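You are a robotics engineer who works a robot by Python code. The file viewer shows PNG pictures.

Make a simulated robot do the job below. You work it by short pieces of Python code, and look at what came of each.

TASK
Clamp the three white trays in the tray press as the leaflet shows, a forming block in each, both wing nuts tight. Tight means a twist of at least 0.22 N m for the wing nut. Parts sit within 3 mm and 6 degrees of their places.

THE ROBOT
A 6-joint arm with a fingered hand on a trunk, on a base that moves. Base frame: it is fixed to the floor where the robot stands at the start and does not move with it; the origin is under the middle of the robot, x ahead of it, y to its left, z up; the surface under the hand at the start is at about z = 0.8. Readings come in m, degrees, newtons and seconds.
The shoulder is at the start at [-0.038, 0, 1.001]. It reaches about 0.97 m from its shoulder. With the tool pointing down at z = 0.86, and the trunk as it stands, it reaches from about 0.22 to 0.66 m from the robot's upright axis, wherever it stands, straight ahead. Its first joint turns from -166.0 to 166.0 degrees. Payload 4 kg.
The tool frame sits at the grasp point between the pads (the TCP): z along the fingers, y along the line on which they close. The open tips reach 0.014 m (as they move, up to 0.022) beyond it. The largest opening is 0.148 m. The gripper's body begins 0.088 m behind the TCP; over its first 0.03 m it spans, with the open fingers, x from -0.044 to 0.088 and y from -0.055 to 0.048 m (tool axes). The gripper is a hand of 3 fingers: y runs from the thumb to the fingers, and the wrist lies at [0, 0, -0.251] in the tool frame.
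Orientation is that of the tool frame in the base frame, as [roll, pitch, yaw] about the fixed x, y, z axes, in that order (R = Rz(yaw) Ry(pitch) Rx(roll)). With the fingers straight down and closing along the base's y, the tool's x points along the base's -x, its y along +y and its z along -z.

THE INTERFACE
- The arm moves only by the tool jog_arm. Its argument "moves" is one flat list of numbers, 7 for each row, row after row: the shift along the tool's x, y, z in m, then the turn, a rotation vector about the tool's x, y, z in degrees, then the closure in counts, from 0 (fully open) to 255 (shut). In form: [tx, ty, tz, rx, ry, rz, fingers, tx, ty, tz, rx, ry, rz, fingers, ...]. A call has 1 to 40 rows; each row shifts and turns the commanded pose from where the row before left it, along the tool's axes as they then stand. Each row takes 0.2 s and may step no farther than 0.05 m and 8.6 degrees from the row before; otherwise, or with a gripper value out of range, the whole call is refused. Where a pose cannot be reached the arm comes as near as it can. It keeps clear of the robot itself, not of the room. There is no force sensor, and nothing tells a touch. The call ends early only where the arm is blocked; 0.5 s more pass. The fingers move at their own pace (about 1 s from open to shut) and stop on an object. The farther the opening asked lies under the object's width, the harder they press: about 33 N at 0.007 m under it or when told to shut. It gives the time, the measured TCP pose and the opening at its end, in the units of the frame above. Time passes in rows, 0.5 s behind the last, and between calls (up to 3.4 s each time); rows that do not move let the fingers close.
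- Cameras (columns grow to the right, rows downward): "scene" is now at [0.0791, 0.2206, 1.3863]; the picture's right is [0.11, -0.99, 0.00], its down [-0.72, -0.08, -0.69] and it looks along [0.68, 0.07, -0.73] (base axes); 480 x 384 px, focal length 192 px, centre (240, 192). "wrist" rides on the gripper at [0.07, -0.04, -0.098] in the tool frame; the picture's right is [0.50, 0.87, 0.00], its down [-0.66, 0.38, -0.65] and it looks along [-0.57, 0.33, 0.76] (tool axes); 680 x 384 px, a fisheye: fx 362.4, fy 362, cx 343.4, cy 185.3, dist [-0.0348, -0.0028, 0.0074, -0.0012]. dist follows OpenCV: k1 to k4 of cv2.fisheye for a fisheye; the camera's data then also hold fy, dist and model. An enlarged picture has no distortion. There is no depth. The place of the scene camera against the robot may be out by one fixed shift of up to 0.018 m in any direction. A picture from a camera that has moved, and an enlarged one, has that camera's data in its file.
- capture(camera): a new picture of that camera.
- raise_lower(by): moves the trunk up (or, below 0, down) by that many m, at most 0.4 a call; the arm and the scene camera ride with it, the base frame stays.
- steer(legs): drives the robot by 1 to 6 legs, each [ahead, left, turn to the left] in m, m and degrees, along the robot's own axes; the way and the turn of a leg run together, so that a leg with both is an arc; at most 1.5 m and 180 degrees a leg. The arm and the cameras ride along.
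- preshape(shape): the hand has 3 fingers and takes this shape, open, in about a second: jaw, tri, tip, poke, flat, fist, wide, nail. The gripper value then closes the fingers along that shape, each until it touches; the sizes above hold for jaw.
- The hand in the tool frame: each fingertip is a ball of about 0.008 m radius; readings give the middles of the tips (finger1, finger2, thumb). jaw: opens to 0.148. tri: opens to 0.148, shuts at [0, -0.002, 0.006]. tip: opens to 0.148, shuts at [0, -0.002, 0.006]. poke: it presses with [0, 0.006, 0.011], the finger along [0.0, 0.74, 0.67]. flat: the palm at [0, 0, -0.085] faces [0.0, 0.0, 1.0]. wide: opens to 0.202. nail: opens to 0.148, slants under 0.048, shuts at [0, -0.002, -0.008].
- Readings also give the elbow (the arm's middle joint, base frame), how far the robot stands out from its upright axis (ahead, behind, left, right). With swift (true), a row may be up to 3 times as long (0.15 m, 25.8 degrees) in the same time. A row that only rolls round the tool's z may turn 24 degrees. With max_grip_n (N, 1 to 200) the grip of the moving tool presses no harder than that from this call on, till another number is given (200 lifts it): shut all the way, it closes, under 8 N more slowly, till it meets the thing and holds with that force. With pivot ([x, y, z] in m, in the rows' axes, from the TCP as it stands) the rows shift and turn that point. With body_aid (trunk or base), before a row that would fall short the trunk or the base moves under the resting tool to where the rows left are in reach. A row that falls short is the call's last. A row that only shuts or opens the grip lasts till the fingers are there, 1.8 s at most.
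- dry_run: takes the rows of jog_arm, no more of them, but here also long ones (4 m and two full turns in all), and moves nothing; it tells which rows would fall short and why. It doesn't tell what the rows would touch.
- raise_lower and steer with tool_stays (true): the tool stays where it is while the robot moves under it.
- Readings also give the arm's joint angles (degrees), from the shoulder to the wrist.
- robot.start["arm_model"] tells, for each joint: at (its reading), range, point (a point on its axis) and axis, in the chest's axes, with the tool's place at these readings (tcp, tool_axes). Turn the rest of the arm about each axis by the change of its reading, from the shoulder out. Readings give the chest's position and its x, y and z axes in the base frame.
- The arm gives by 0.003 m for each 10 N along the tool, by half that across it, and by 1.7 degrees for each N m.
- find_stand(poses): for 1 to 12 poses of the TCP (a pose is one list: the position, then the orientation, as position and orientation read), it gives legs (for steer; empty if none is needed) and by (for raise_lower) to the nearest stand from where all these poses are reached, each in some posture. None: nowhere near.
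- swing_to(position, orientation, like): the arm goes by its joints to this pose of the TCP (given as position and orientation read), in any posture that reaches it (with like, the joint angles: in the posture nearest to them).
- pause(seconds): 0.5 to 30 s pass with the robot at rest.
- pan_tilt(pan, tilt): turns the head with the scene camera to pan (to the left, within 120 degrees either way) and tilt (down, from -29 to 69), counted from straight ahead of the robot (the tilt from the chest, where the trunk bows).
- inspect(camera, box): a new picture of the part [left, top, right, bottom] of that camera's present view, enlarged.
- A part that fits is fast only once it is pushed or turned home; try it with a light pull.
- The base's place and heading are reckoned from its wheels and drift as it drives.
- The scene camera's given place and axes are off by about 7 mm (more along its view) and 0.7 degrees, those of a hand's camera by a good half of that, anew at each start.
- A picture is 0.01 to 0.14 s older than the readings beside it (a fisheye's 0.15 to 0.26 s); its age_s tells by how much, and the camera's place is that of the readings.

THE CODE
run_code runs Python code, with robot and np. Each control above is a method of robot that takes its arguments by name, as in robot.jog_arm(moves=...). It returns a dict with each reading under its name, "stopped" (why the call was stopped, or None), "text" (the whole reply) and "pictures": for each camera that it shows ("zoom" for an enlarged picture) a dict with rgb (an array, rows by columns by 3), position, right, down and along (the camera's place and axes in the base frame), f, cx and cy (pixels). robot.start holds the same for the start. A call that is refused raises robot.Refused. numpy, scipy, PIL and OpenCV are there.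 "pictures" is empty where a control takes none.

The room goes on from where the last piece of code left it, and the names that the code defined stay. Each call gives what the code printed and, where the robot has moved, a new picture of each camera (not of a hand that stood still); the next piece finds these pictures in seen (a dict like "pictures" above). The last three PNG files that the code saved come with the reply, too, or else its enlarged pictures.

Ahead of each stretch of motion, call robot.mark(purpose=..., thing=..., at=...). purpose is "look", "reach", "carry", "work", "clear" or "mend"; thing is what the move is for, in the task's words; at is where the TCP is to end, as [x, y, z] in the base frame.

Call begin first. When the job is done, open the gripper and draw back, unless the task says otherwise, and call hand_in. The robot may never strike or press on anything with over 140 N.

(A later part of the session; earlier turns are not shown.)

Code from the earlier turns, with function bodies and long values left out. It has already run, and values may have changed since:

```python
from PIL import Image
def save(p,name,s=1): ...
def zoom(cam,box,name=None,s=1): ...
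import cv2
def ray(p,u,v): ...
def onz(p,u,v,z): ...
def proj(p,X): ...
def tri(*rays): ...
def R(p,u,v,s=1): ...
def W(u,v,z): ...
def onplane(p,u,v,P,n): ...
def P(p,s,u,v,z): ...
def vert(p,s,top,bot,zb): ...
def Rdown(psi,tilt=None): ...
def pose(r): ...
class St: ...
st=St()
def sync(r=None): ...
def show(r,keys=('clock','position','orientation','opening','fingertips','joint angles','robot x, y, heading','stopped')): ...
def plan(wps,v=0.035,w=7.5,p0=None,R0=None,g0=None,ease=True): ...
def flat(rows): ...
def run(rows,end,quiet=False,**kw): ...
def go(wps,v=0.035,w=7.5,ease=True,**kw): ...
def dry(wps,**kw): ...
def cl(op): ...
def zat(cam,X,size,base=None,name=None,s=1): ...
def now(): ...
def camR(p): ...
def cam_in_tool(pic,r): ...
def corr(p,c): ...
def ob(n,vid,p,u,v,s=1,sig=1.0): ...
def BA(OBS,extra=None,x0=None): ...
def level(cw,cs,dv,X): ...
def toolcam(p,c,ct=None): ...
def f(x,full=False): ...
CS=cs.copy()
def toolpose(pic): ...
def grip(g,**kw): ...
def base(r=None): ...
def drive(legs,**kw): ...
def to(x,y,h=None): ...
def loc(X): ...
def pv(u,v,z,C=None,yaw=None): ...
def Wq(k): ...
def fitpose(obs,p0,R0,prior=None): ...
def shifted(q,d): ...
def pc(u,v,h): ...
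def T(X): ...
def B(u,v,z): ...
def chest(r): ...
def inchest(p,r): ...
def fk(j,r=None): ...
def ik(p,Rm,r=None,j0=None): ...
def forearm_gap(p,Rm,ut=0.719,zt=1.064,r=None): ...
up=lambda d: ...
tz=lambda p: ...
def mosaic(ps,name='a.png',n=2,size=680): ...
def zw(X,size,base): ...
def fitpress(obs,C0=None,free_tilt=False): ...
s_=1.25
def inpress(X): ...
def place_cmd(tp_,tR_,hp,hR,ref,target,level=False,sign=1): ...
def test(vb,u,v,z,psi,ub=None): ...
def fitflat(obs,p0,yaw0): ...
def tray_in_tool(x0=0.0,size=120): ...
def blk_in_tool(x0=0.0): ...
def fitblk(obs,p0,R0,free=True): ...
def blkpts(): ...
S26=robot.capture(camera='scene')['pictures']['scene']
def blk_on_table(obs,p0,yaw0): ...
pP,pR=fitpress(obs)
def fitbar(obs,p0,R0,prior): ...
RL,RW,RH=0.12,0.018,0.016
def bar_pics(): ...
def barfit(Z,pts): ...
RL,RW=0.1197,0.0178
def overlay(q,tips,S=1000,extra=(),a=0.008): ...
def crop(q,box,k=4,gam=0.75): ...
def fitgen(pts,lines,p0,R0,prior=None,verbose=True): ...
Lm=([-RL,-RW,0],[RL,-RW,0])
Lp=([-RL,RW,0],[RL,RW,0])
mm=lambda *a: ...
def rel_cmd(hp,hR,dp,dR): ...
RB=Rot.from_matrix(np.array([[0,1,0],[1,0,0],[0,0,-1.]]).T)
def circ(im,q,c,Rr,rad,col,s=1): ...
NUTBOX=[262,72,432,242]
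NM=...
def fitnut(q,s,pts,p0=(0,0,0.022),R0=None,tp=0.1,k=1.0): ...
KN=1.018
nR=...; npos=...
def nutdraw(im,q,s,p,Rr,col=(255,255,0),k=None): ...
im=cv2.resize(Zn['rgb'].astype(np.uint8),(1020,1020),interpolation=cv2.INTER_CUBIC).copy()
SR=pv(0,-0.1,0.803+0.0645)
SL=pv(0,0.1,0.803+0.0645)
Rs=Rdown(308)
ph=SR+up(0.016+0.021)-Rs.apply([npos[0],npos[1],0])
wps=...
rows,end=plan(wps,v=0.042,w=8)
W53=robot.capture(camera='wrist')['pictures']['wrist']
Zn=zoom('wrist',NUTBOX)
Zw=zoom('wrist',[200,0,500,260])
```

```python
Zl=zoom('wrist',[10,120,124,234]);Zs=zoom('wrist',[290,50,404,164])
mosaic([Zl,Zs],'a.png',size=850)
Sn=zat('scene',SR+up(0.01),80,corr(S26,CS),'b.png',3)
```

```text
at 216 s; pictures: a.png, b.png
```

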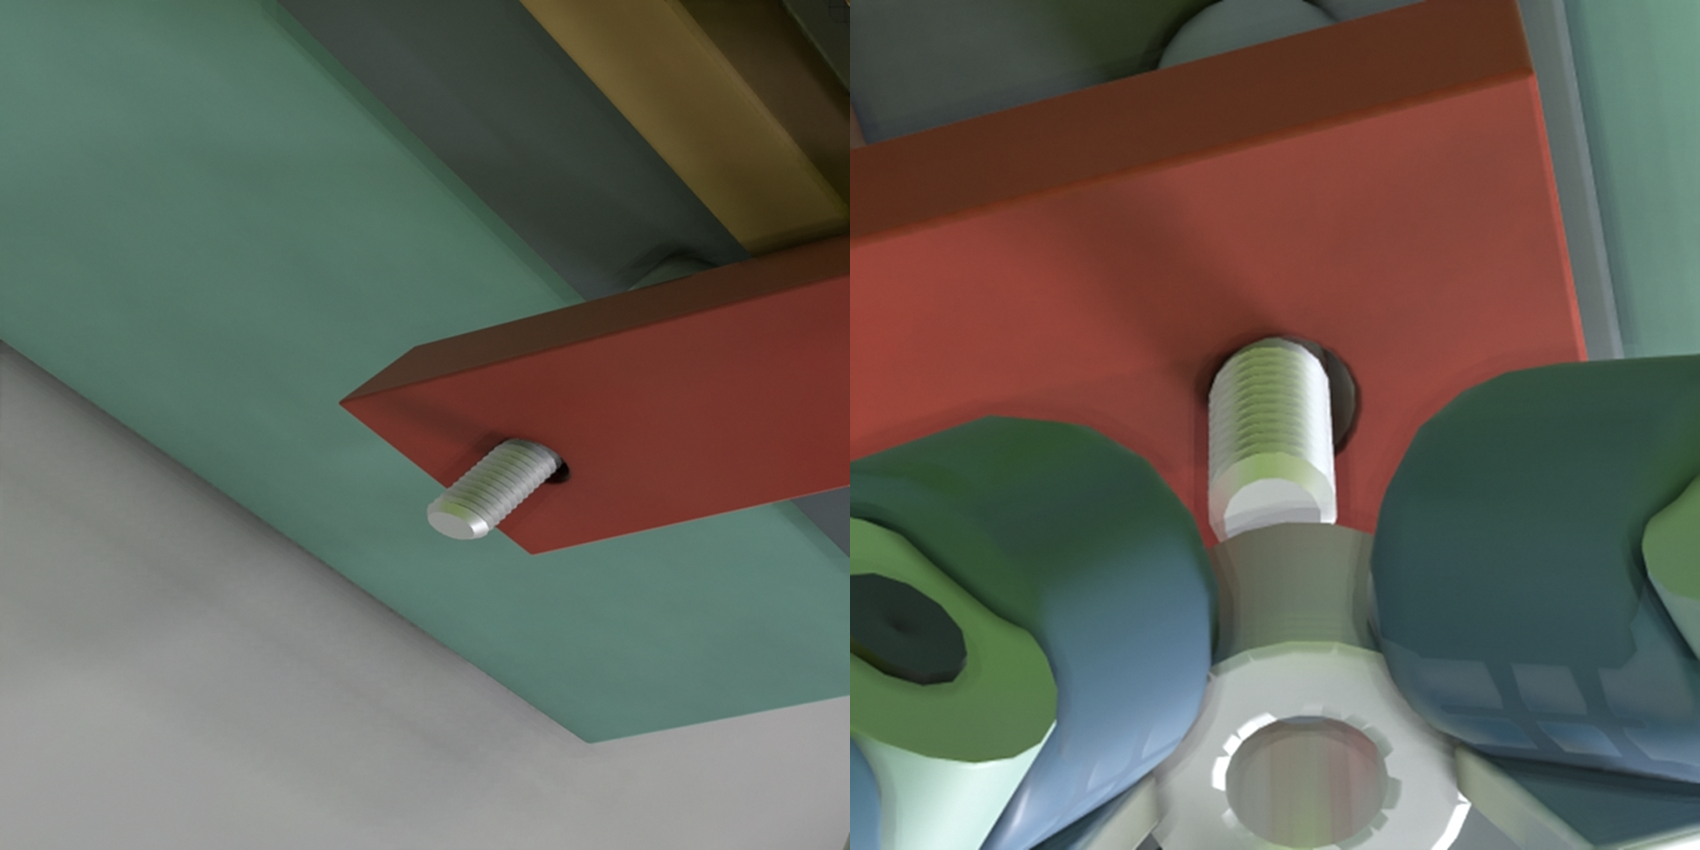

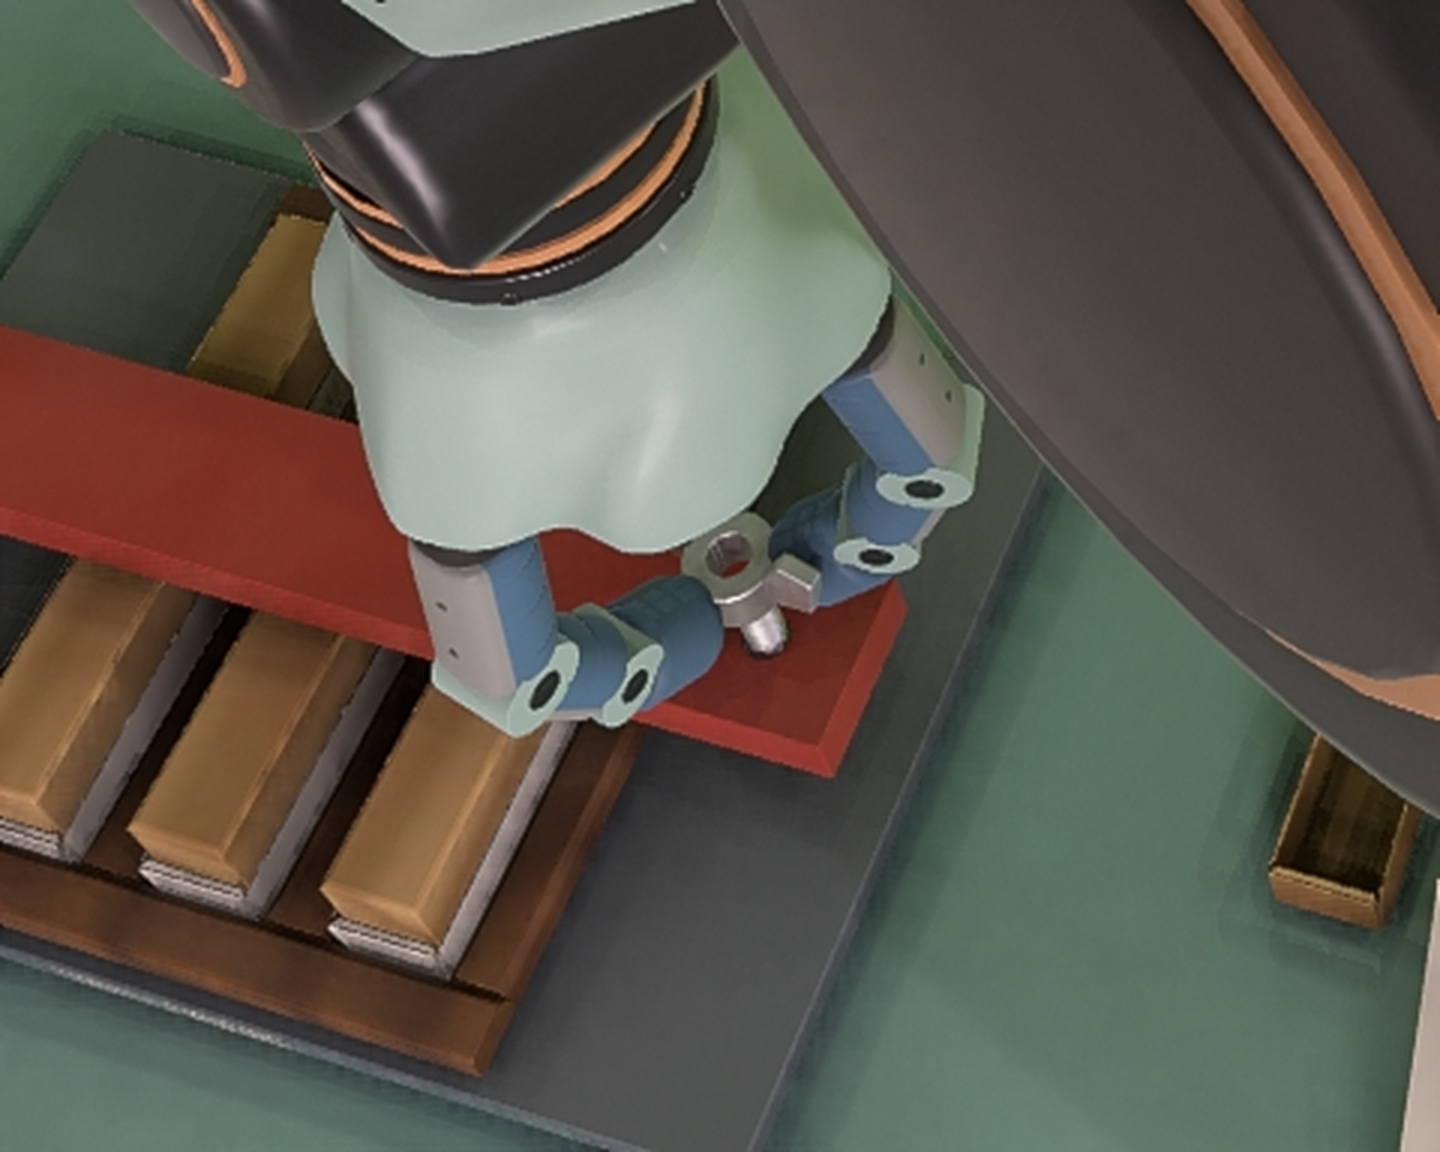

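```python
zl,zs,zw_=tz(Zl),tz(Zs),tz(Zw);tp_,tR_=pose(st.last)
p0=tR_.inv().apply(pv(0,0,0.851)-tp_);R0=tR_.inv()*pR*RB
bp,bR=fitgen([(zl,s_,339,403,[RL,RW,0],1),(zl,s_,415,346,[RL,RW,RH],1),(zl,s_,532,555,[RL,-RW,0],1),(zs,s_,1533-850,73,[-RL,RW,0],1.5),(zw_,2,789,393,[-RL,RW,RH],1),(zs,s_,1281-850,403,[-0.1,0,0],3)],
 [(zs,s_,1587-850,358,[-RL,-RW,0],[-RL,RW,0],1.5),(zs,s_,0,240,*Lp,1.5),(zl,s_,850,274,*Lp,1.5),(zl,s_,850,485,*Lm,1.5)],p0,R0,prior=[0.02,0.02,0.02,0.005,0.005,0.05])
print('bar',bp*1e3,np.degrees((bR*R0.inv()).as_rotvec()),'hole',(bp+bR.apply([-0.1,0,0]))*1e3, 'base z',(tp_+tR_.apply(bp)))
ax=bR.apply([0,0,1]);print('axis',ax)
for h in (0.015,0.016,0.017,0.018):
    X=onplane(zs,(1273-850)/s_,521/s_,bp-h*ax,ax);Xl=onplane(zl,455/s_,526/s_,bp-h*ax,ax)
    print(h,X*1e3,bR.inv().apply(X-bp)*1e3,bR.inv().apply(Xl-bp)*1e3,np.linalg.norm(X-Xl))
npos,nR=fitnut(tz(Zn),1.5,dict(c=(535,509),itL=(314,612),itLf=(314,654),otR=(891,541),itR=(773,571),itRf=(773,613),otRf=(891,582),bn=(525,295),tn=(530,393)),tp=0.2,k=KN)
im=cv2.resize(Zn['rgb'].astype(np.uint8),(1020,1020),interpolation=cv2.INTER_CUBIC).copy();nutdraw(im,tz(Zn),1.5,npos,nR)
X=onplane(zs,(1273-850)/s_,521/s_,bp-0.0165*ax,ax)
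circ(im,tz(Zn),X,bR,0.00315,(0,255,255),1.5);circ(im,tz(Zn),X+0.0165*ax,bR,0.004,(0,255,255),1.5);circ(im,tz(Zn),bp+bR.apply([-0.1,0,0]),bR,0.005,(255,0,255),1.5)
Image.fromarray(im).save('a.png')
```

```text
res [-1.4  0.   2.  -0.9 -0.6  0.4  0.  -1.1 -0.3 -1.2  1.5  0.3  1.1  1.8 -0.3  0.2 -0.  -0.   0.1  0.5  0.4 -0.1]
bar [-70.5453 -69.8011  50.9522] [ 0.157   0.115  -0.2011] hole [-0.8881  1.9473 51.1671] base z [0.4922 0.7299 0.8484]
axis [ 0.0022 -0.0051  1.    ]
0.015 [-1.5337  1.0628 36.1638] [-98.8834   0.23   -15.    ] [102.0703   0.0287 -15.    ] 0.2009538163164033
0.016 [-1.0385  0.7612 35.1611] [-99.0098   0.8006 -16.    ] [100.4644   0.6008 -16.    ] 0.1994742848680824
0.017 [-0.5432  0.4595 34.1585] [-99.1362   1.3712 -17.    ] [ 98.8584   1.1728 -17.    ] 0.1979947534197615
0.018 [-0.048   0.1579 33.1558] [-99.2626   1.9418 -18.    ] [ 97.2525   1.7449 -18.    ] 0.19651522197144064
res [ 1.3 -0.8 -1.2 -0.7  2.8 -0.5  1.1  0.2 -0.6 -0.4 -0.2  0.4  0.5  1.6 -1.6  0.5 -2.2 -0.2 -0.   0.1 -0.   0.   0.  -0. ]
nut base [-0.86  2.54 20.86] tilt/yaw [ 0.5   0.57 -5.91]
at 216 s; pictures: a.png
```

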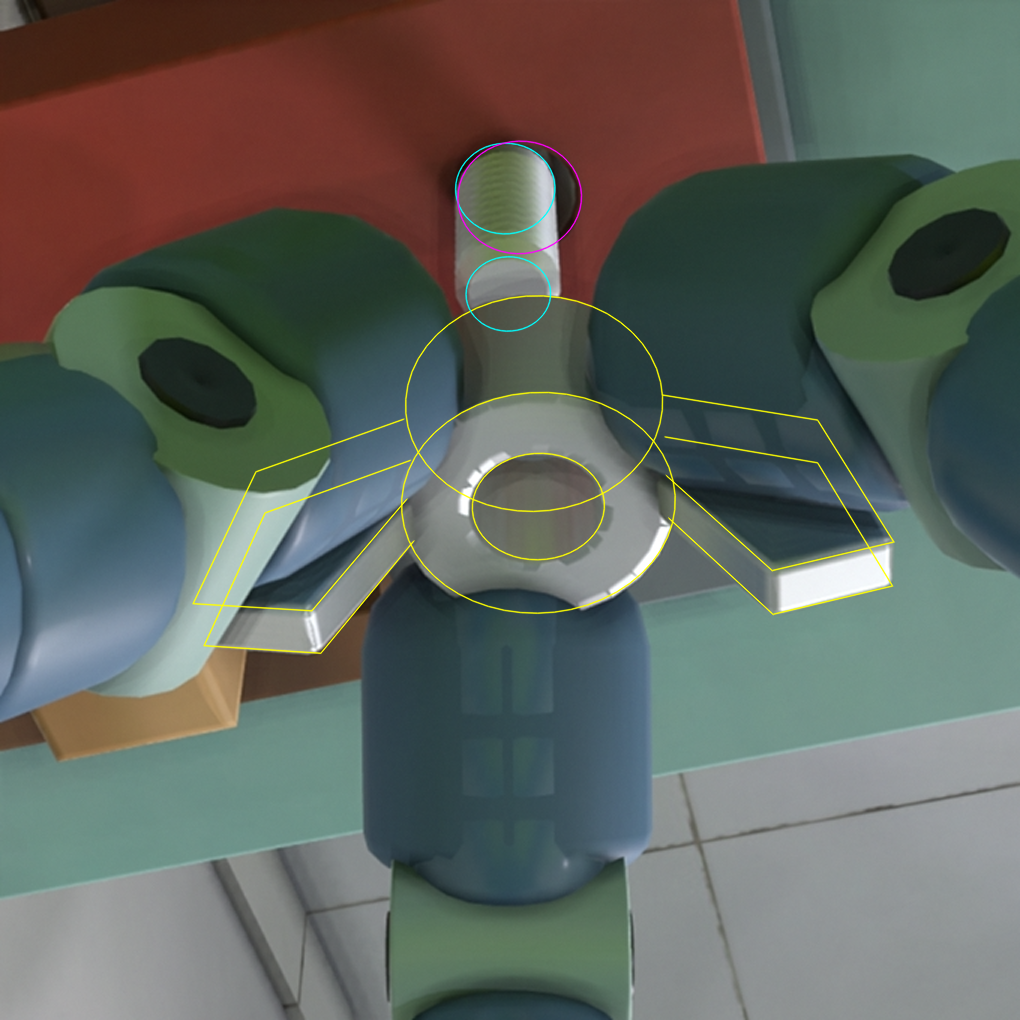

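```python
ST=onplane(zs,(1273-850)/s_,521/s_,bp-0.0157*ax,ax);print(ST)
d=ST-ax*0.0022-npos
pn=st.p+st.R.apply(d)
robot.mark(purpose='carry',thing='wing nut',at=[float(x) for x in pn])
r=go([(pn,None,255,0.004)])
Zn=zoom('wrist',NUTBOX);Zl=zoom('wrist',[0,120,114,234]);Zs=zoom('wrist',[290,50,404,164])
mosaic([Zl,Zs],'a.png',size=850);mosaic([Zn],'b.png',n=1,size=1020)
Sn=zat('scene',SR+up(0.01),80,corr(S26,CS),'c.png',3)
```

```text
[-0.0012  0.0009  0.0355]
{'clock': 217.7, 'position': [0.4809, 0.6314, 0.8904], 'orientation': [179.9, 0.1, -52.1], 'opening': 0.012, 'fingertips': [[0.0129, 0.0061, 0.0059], [-0.0136, 0.0071, 0.0068], [0.0001, -0.013, 0.0058]], 'joint angles': [-52.5, 46.3, 0.0, 92.7, -4.7, 38.8, -161.1], 'robot x, y, heading': [0.1562, 0.1912, 0.5], 'stopped': None}
  err mm [-1.4 -1.  -1.7] deg [ 0.02  0.14 -0.1 ]
at 218 s; pictures: scene, wrist, a.png, b.png, c.png
```

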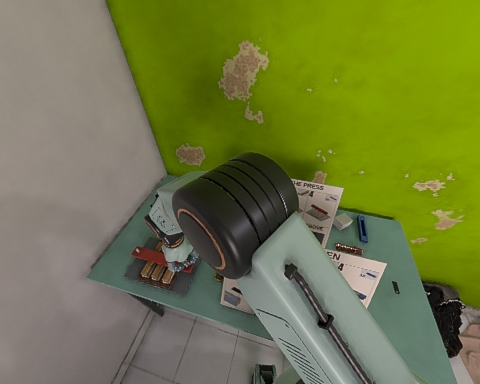

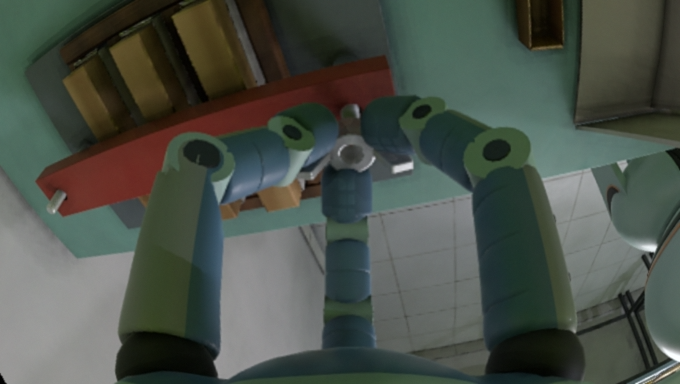

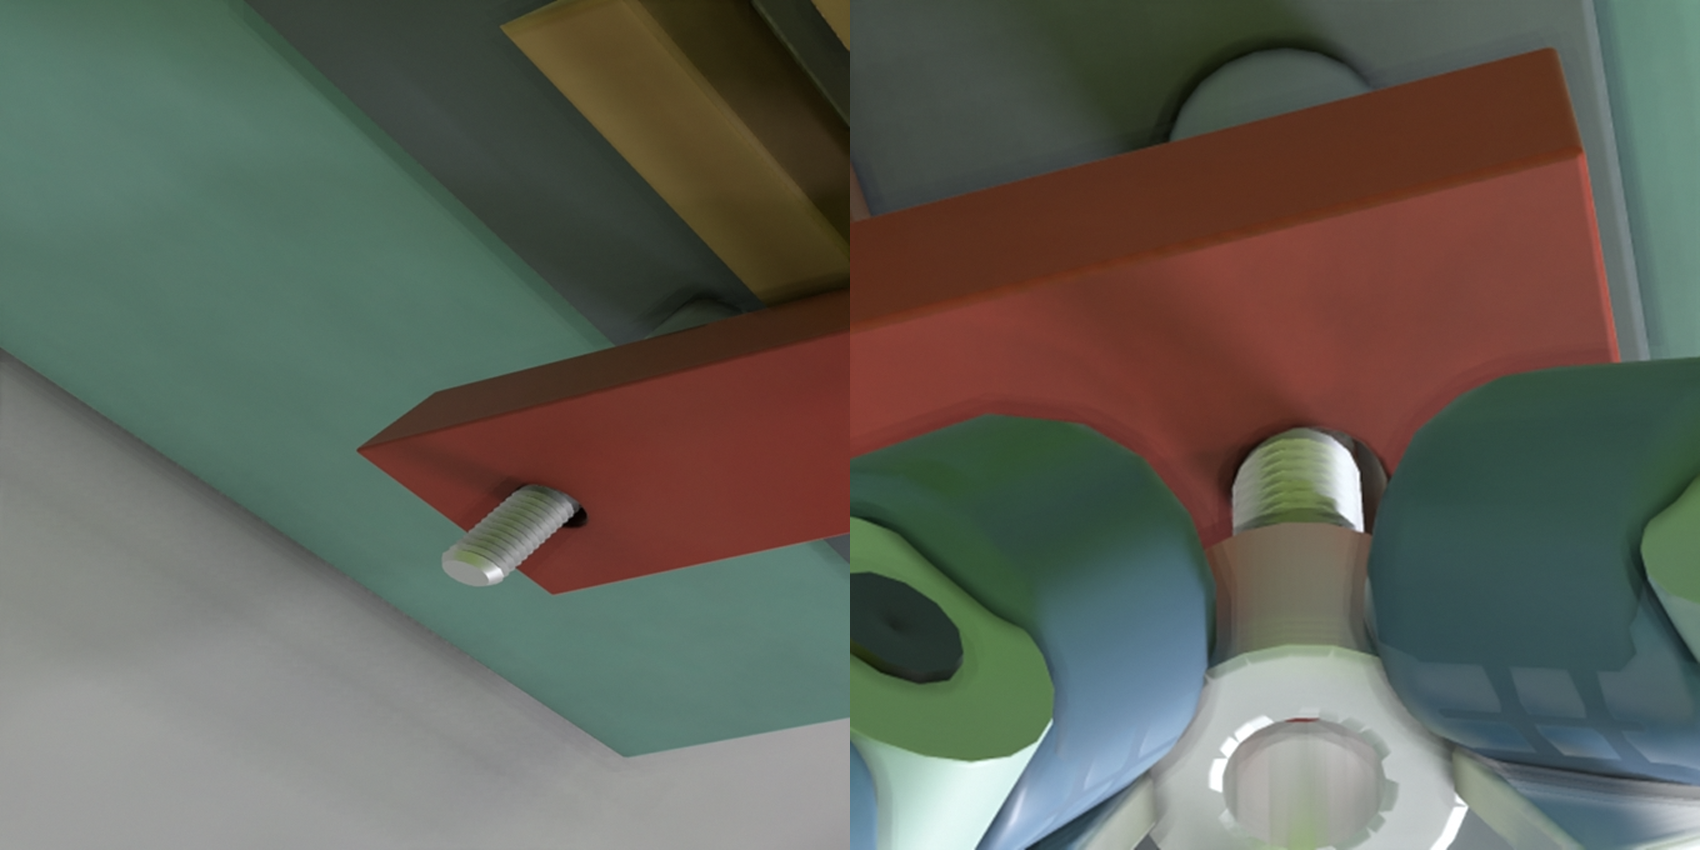

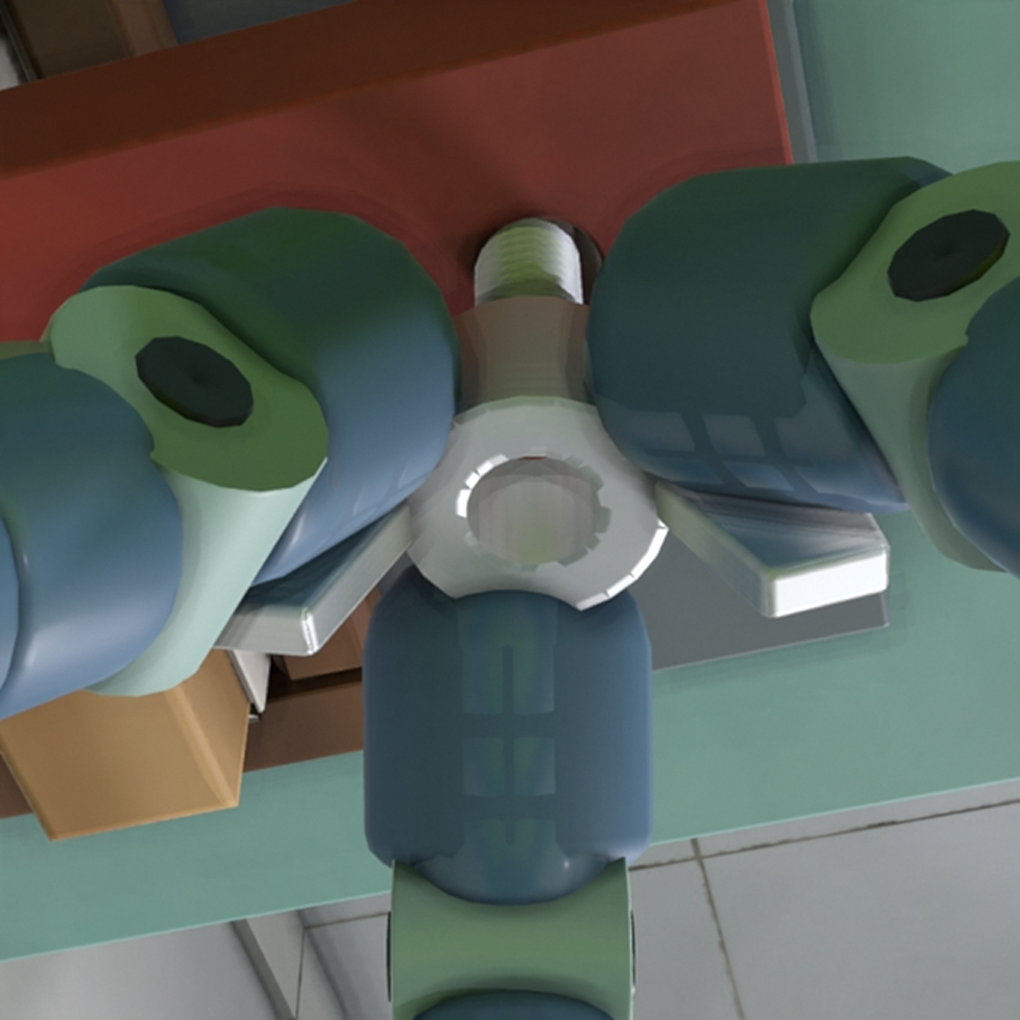

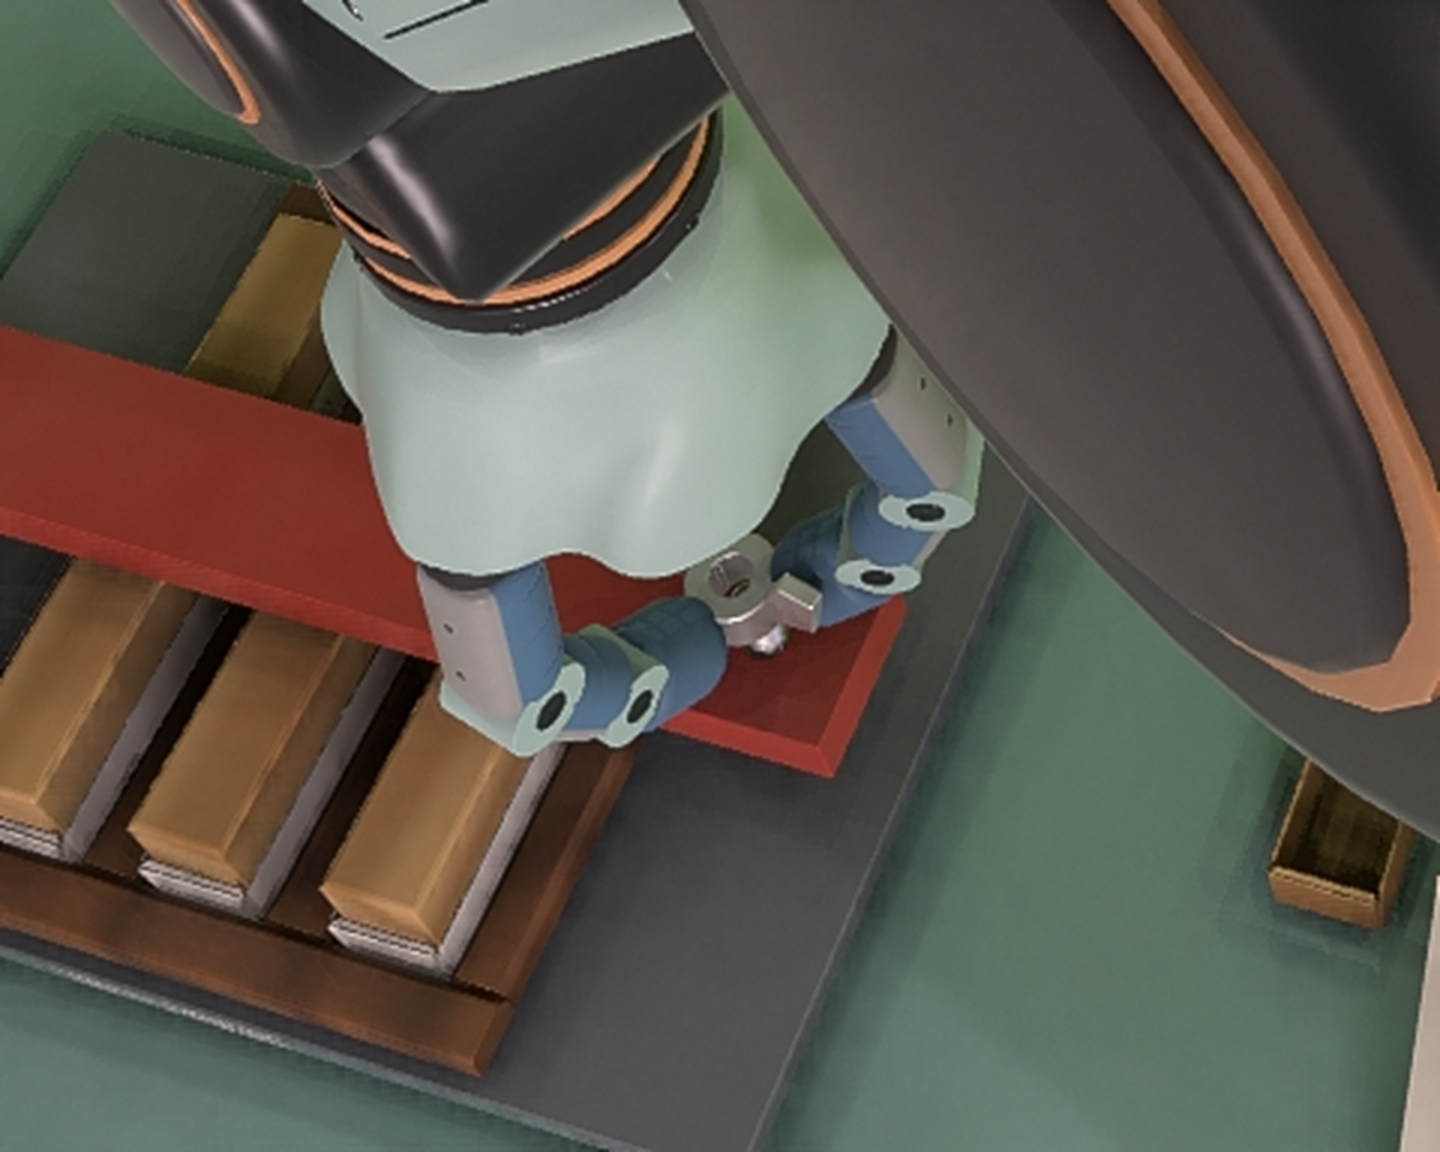

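```python
STb=bR.inv().apply(ST-bp);print(STb*1e3)
zl,zs=tz(Zl),tz(Zs)
bp,bR=fitgen([(zl,s_,357,450,[RL,RW,0],1),(zl,s_,435,393,[RL,RW,RH],1),(zl,s_,554,595,[RL,-RW,0],1),(zs,s_,1582-850,153,[-RL,RW,0],1.5),(zs,s_,1554-850,47,[-RL,RW,RH],1.5)],
 [(zs,s_,1620-850,360,[-RL,-RW,0],[-RL,RW,0],1.5),(zs,s_,0,330,*Lp,1.5),(zl,s_,850,328,*Lp,1.5),(zl,s_,850,533,*Lm,1.5)],bp-d,bR,prior=[0.02,0.02,0.02,0.003,0.003,0.05])
ST=bp+bR.apply(STb);print('stud top',ST*1e3)
npos,nR=fitnut(tz(Zn),1.5,dict(c=(532,511),itL=(311,614),itLf=(311,656),otR=(888,546),itR=(771,575),itRf=(771,617),otRf=(888,587),bn=(523,295),tn=(528,396)),tp=0.2,k=KN)
im=cv2.resize(Zn['rgb'].astype(np.uint8),(1020,1020),interpolation=cv2.INTER_CUBIC).copy();nutdraw(im,tz(Zn),1.5,npos,nR)
circ(im,tz(Zn),ST,bR,0.00315,(0,255,255),1.5);circ(im,tz(Zn),ST+0.0157*ax,bR,0.004,(0,255,255),1.5)
Image.fromarray(im).save('a.png')
```

```text
[-98.9719   0.6294 -15.7   ]
res [-1.4  0.8  2.4 -1.8 -0.9  0.5  0.6 -0.6  0.3 -0.1  1.1  0.4  1.2 -0.   0.  -0.  -0.   0.7  0.3  0.1]
stud top [-0.1904  2.1327 22.6412]
res [ 1.3 -1.  -1.  -0.6  2.8 -0.6  1.4  0.2 -0.6 -0.1 -0.5  0.5  0.5  1.4 -1.7  0.7 -2.1 -0.4 -0.   0.  -0.   0.1  0.1 -0. ]
nut base [-0.88  2.28 20.69] tilt/yaw [ 0.96  0.98 -5.4 ]
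at 218 s; pictures: a.png
```

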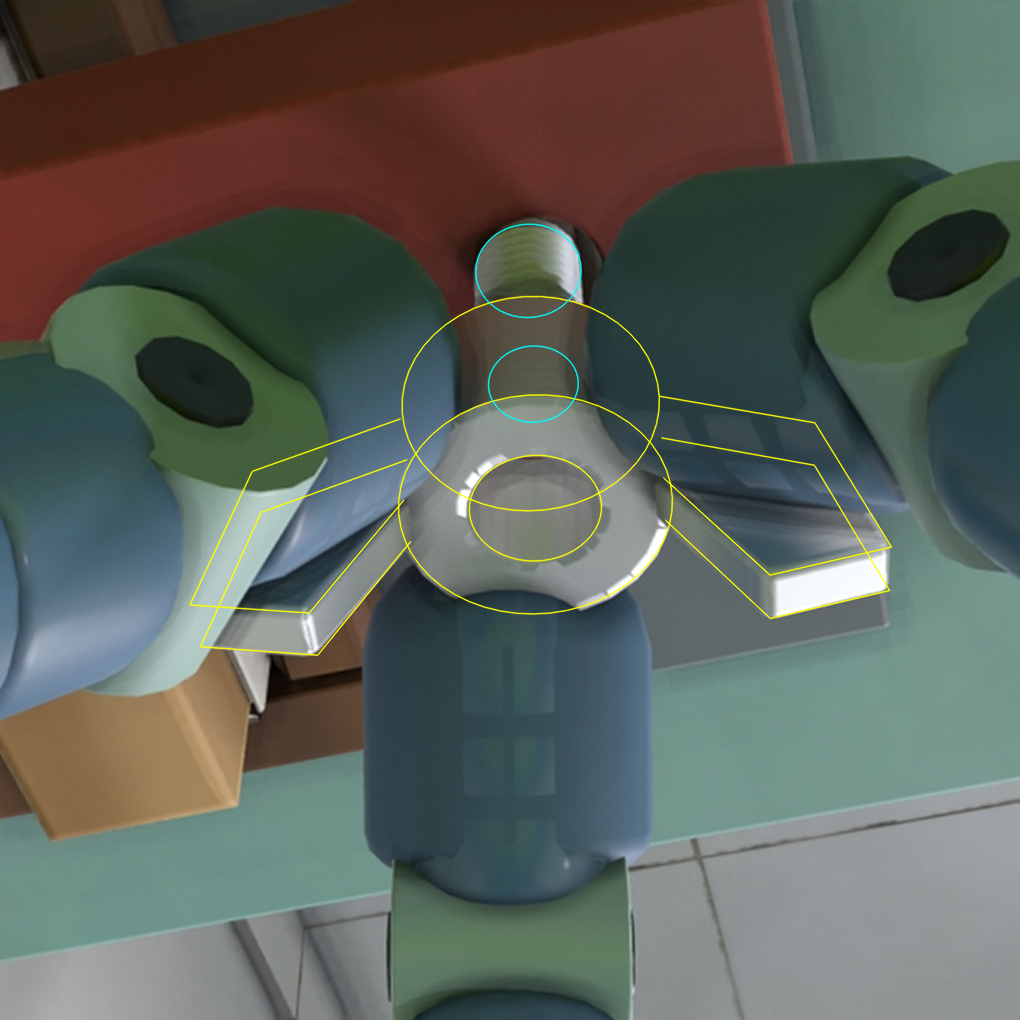

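```python
pn=st.p+st.R.apply([0.0004,-0.0001,0.005])
robot.mark(purpose='carry',thing='wing nut',at=[float(x) for x in pn])
r=go([(pn,None,255,0.0015)])
def shots():
    global Zn,Zl,Zs,Sn
    Zn=zoom('wrist',NUTBOX);Zl=zoom('wrist',[0,120,114,234]);Zs=zoom('wrist',[290,50,404,164])
    mosaic([Zl,Zs],'a.png',size=850);mosaic([Zn],'b.png',n=1,size=1020)
    Sn=zat('scene',SR+up(0.01),80,corr(S26,CS),'c.png',2)
shots()
```

```text
{'clock': 219.1, 'position': [0.4817, 0.6314, 0.8856], 'orientation': [179.9, 0.1, -52.1], 'opening': 0.0121, 'fingertips': [[0.0129, 0.0061, 0.0059], [-0.0136, 0.0071, 0.0068], [0.0001, -0.013, 0.0058]], 'joint angles': [-52.5, 46.9, 0.0, 92.6, -4.8, 38.4, -161.1], 'robot x, y, heading': [0.1562, 0.1912, 0.5], 'stopped': None}
  err mm [-0.9 -0.7 -1.5] deg [ 0.02  0.14 -0.1 ]
at 219 s; pictures: scene, wrist, a.png, b.png, c.png
```

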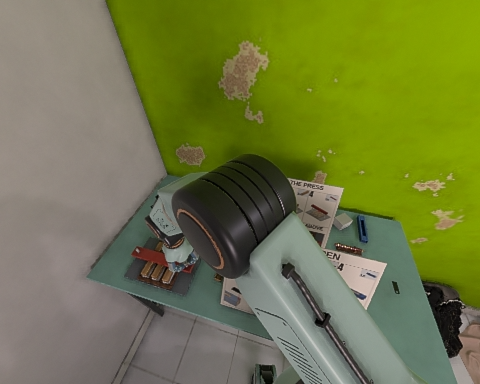

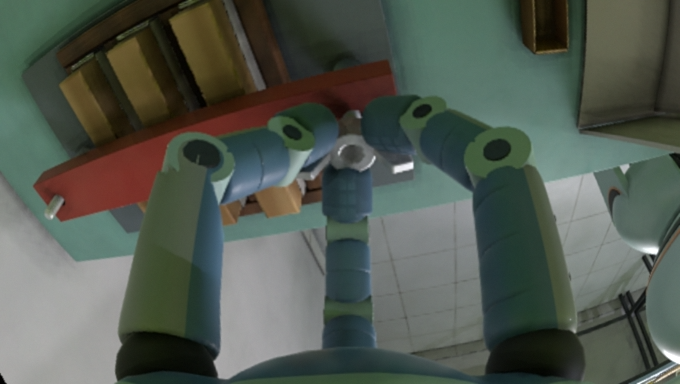

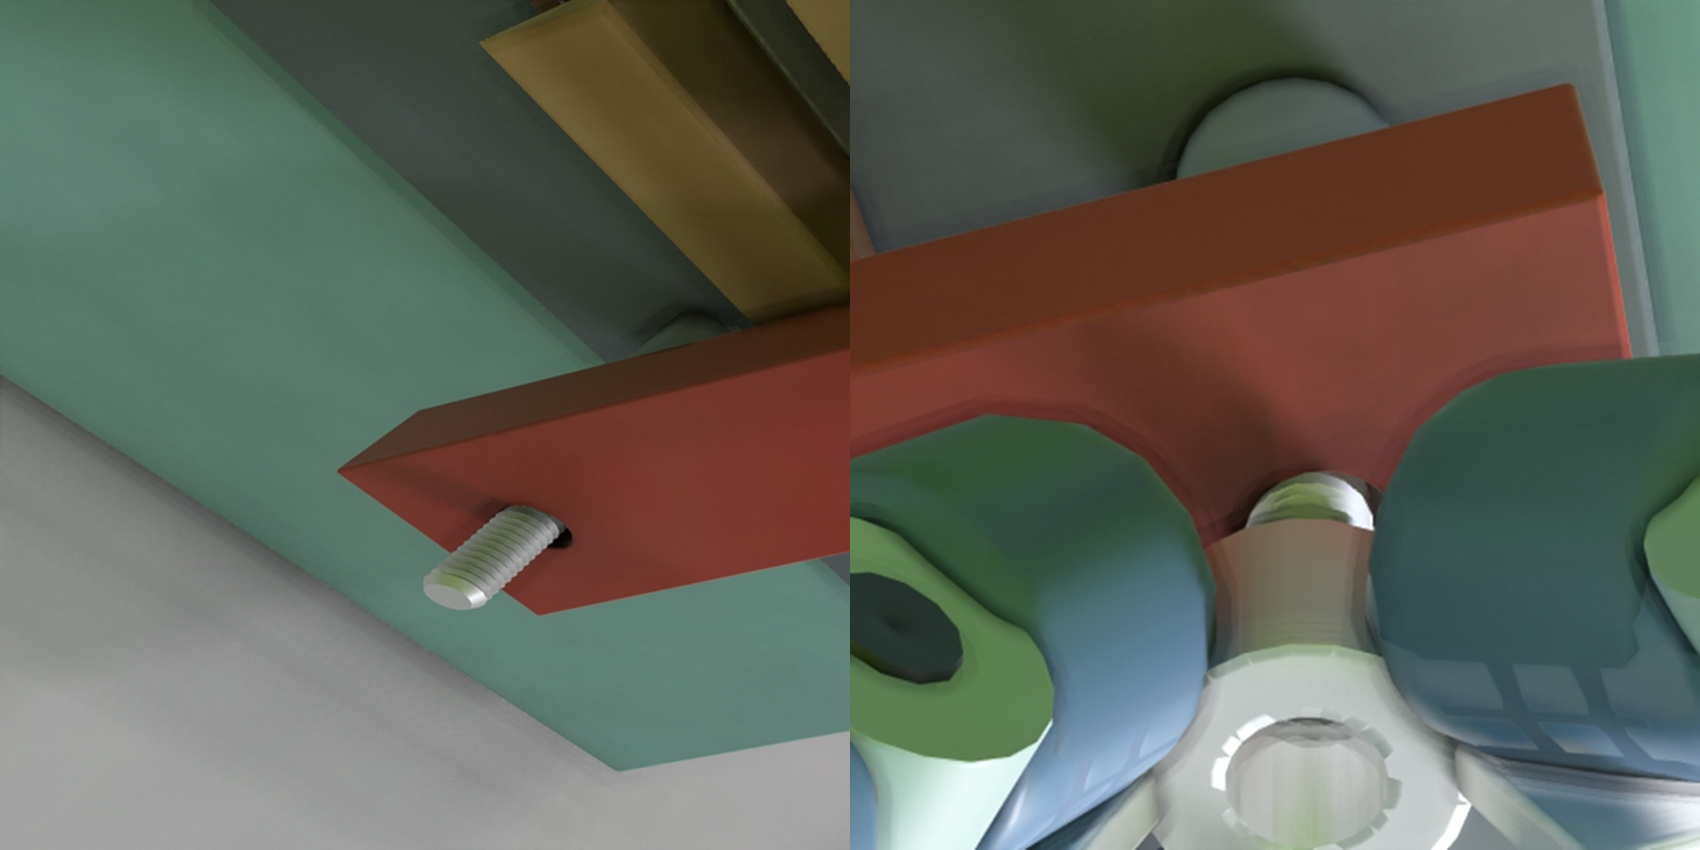

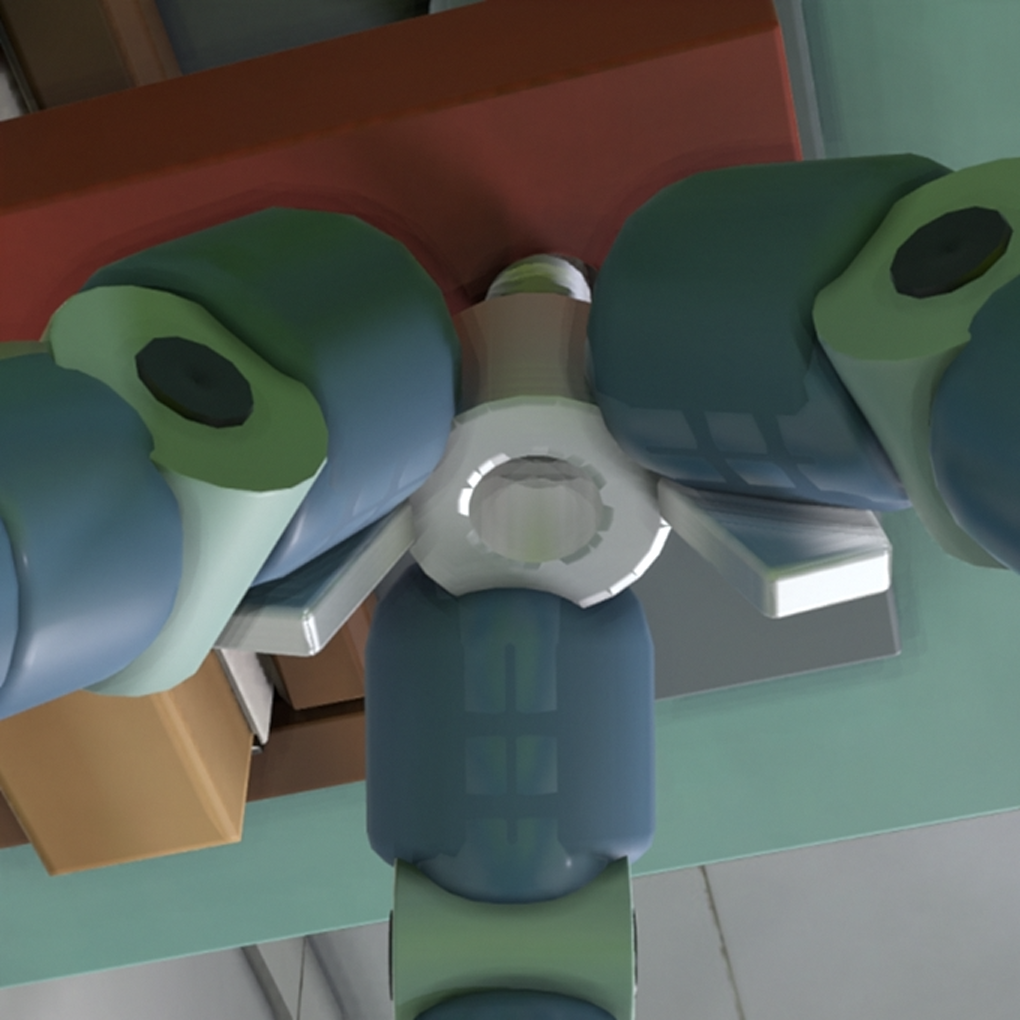

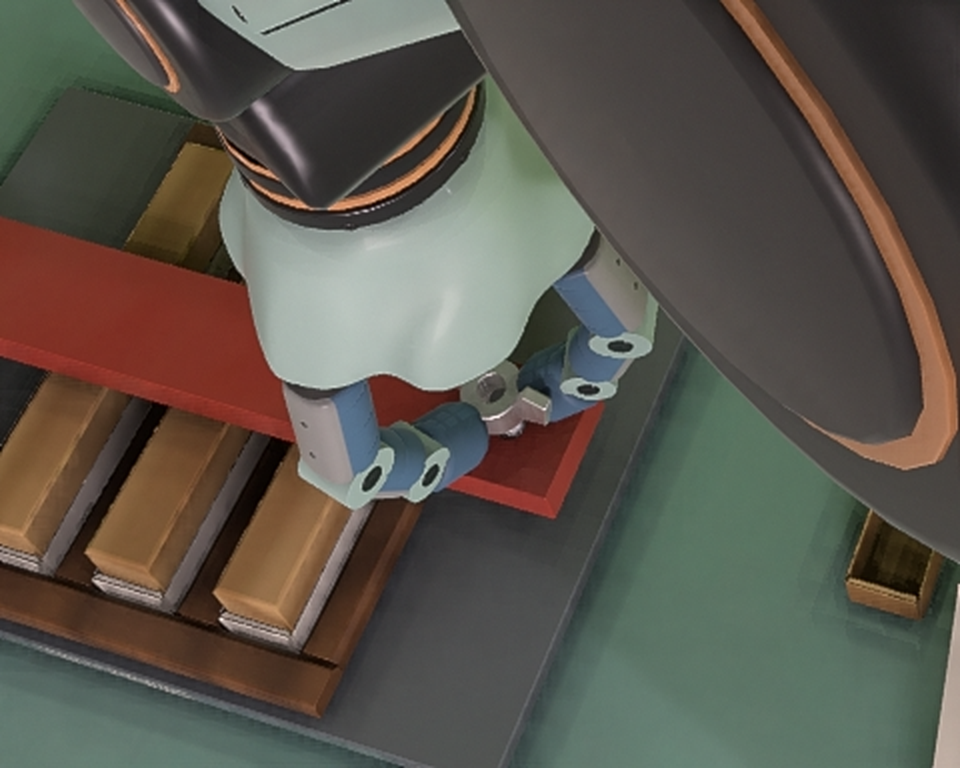

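```python
def barfit2(a,b,c,d_,e,x1,y0,y1,y2,dz=0):
    global bp,bR,ST
    zl,zs=tz(Zl),tz(Zs)
    bp,bR=fitgen([(zl,s_,*a,[RL,RW,0],1),(zl,s_,*b,[RL,RW,RH],1),(zl,s_,*c,[RL,-RW,0],1),(zs,s_,d_[0]-850,d_[1],[-RL,RW,0],1.5),(zs,s_,e[0]-850,e[1],[-RL,RW,RH],1.5)],
     [(zs,s_,x1[0]-850,x1[1],[-RL,-RW,0],[-RL,RW,0],1.5),(zs,s_,0,y0,*Lp,1.5),(zl,s_,850,y1,*Lp,1.5),(zl,s_,850,y2,*Lm,1.5)],bp,bR,prior=[0.02,0.02,0.02,0.003,0.003,0.05],verbose=False)
    ST=bp+bR.apply(STb);print('stud top',ST*1e3)
barfit2((337,471),(418,410),(539,616),(1602,192),(1573,82),(1632,357),373,348,553)
pn=st.p+st.R.apply([0.0001,0.0003,0.004])
robot.mark(purpose='work',thing='wing nut',at=[float(x) for x in pn])
r=go([(pn,None,255,0.0015)])
shots()
```

```text
stud top [-0.2241  2.9671 18.1349]
{'clock': 220.2, 'position': [0.4813, 0.6313, 0.8832], 'orientation': [179.8, 0.1, -52.3], 'opening': 0.0121, 'fingertips': [[0.0129, 0.0061, 0.0059], [-0.0136, 0.0071, 0.0068], [-0.0001, -0.0116, 0.0057]], 'joint angles': [-52.4, 47.3, 0.0, 92.5, -4.8, 38.0, -161.1], 'robot x, y, heading': [0.1562, 0.1912, 0.5], 'stopped': None}
  err mm [-1.1 -0.5  0.1] deg [-0.04  0.22 -0.3 ]
at 220 s; pictures: scene, wrist, a.png, b.png, c.png
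```

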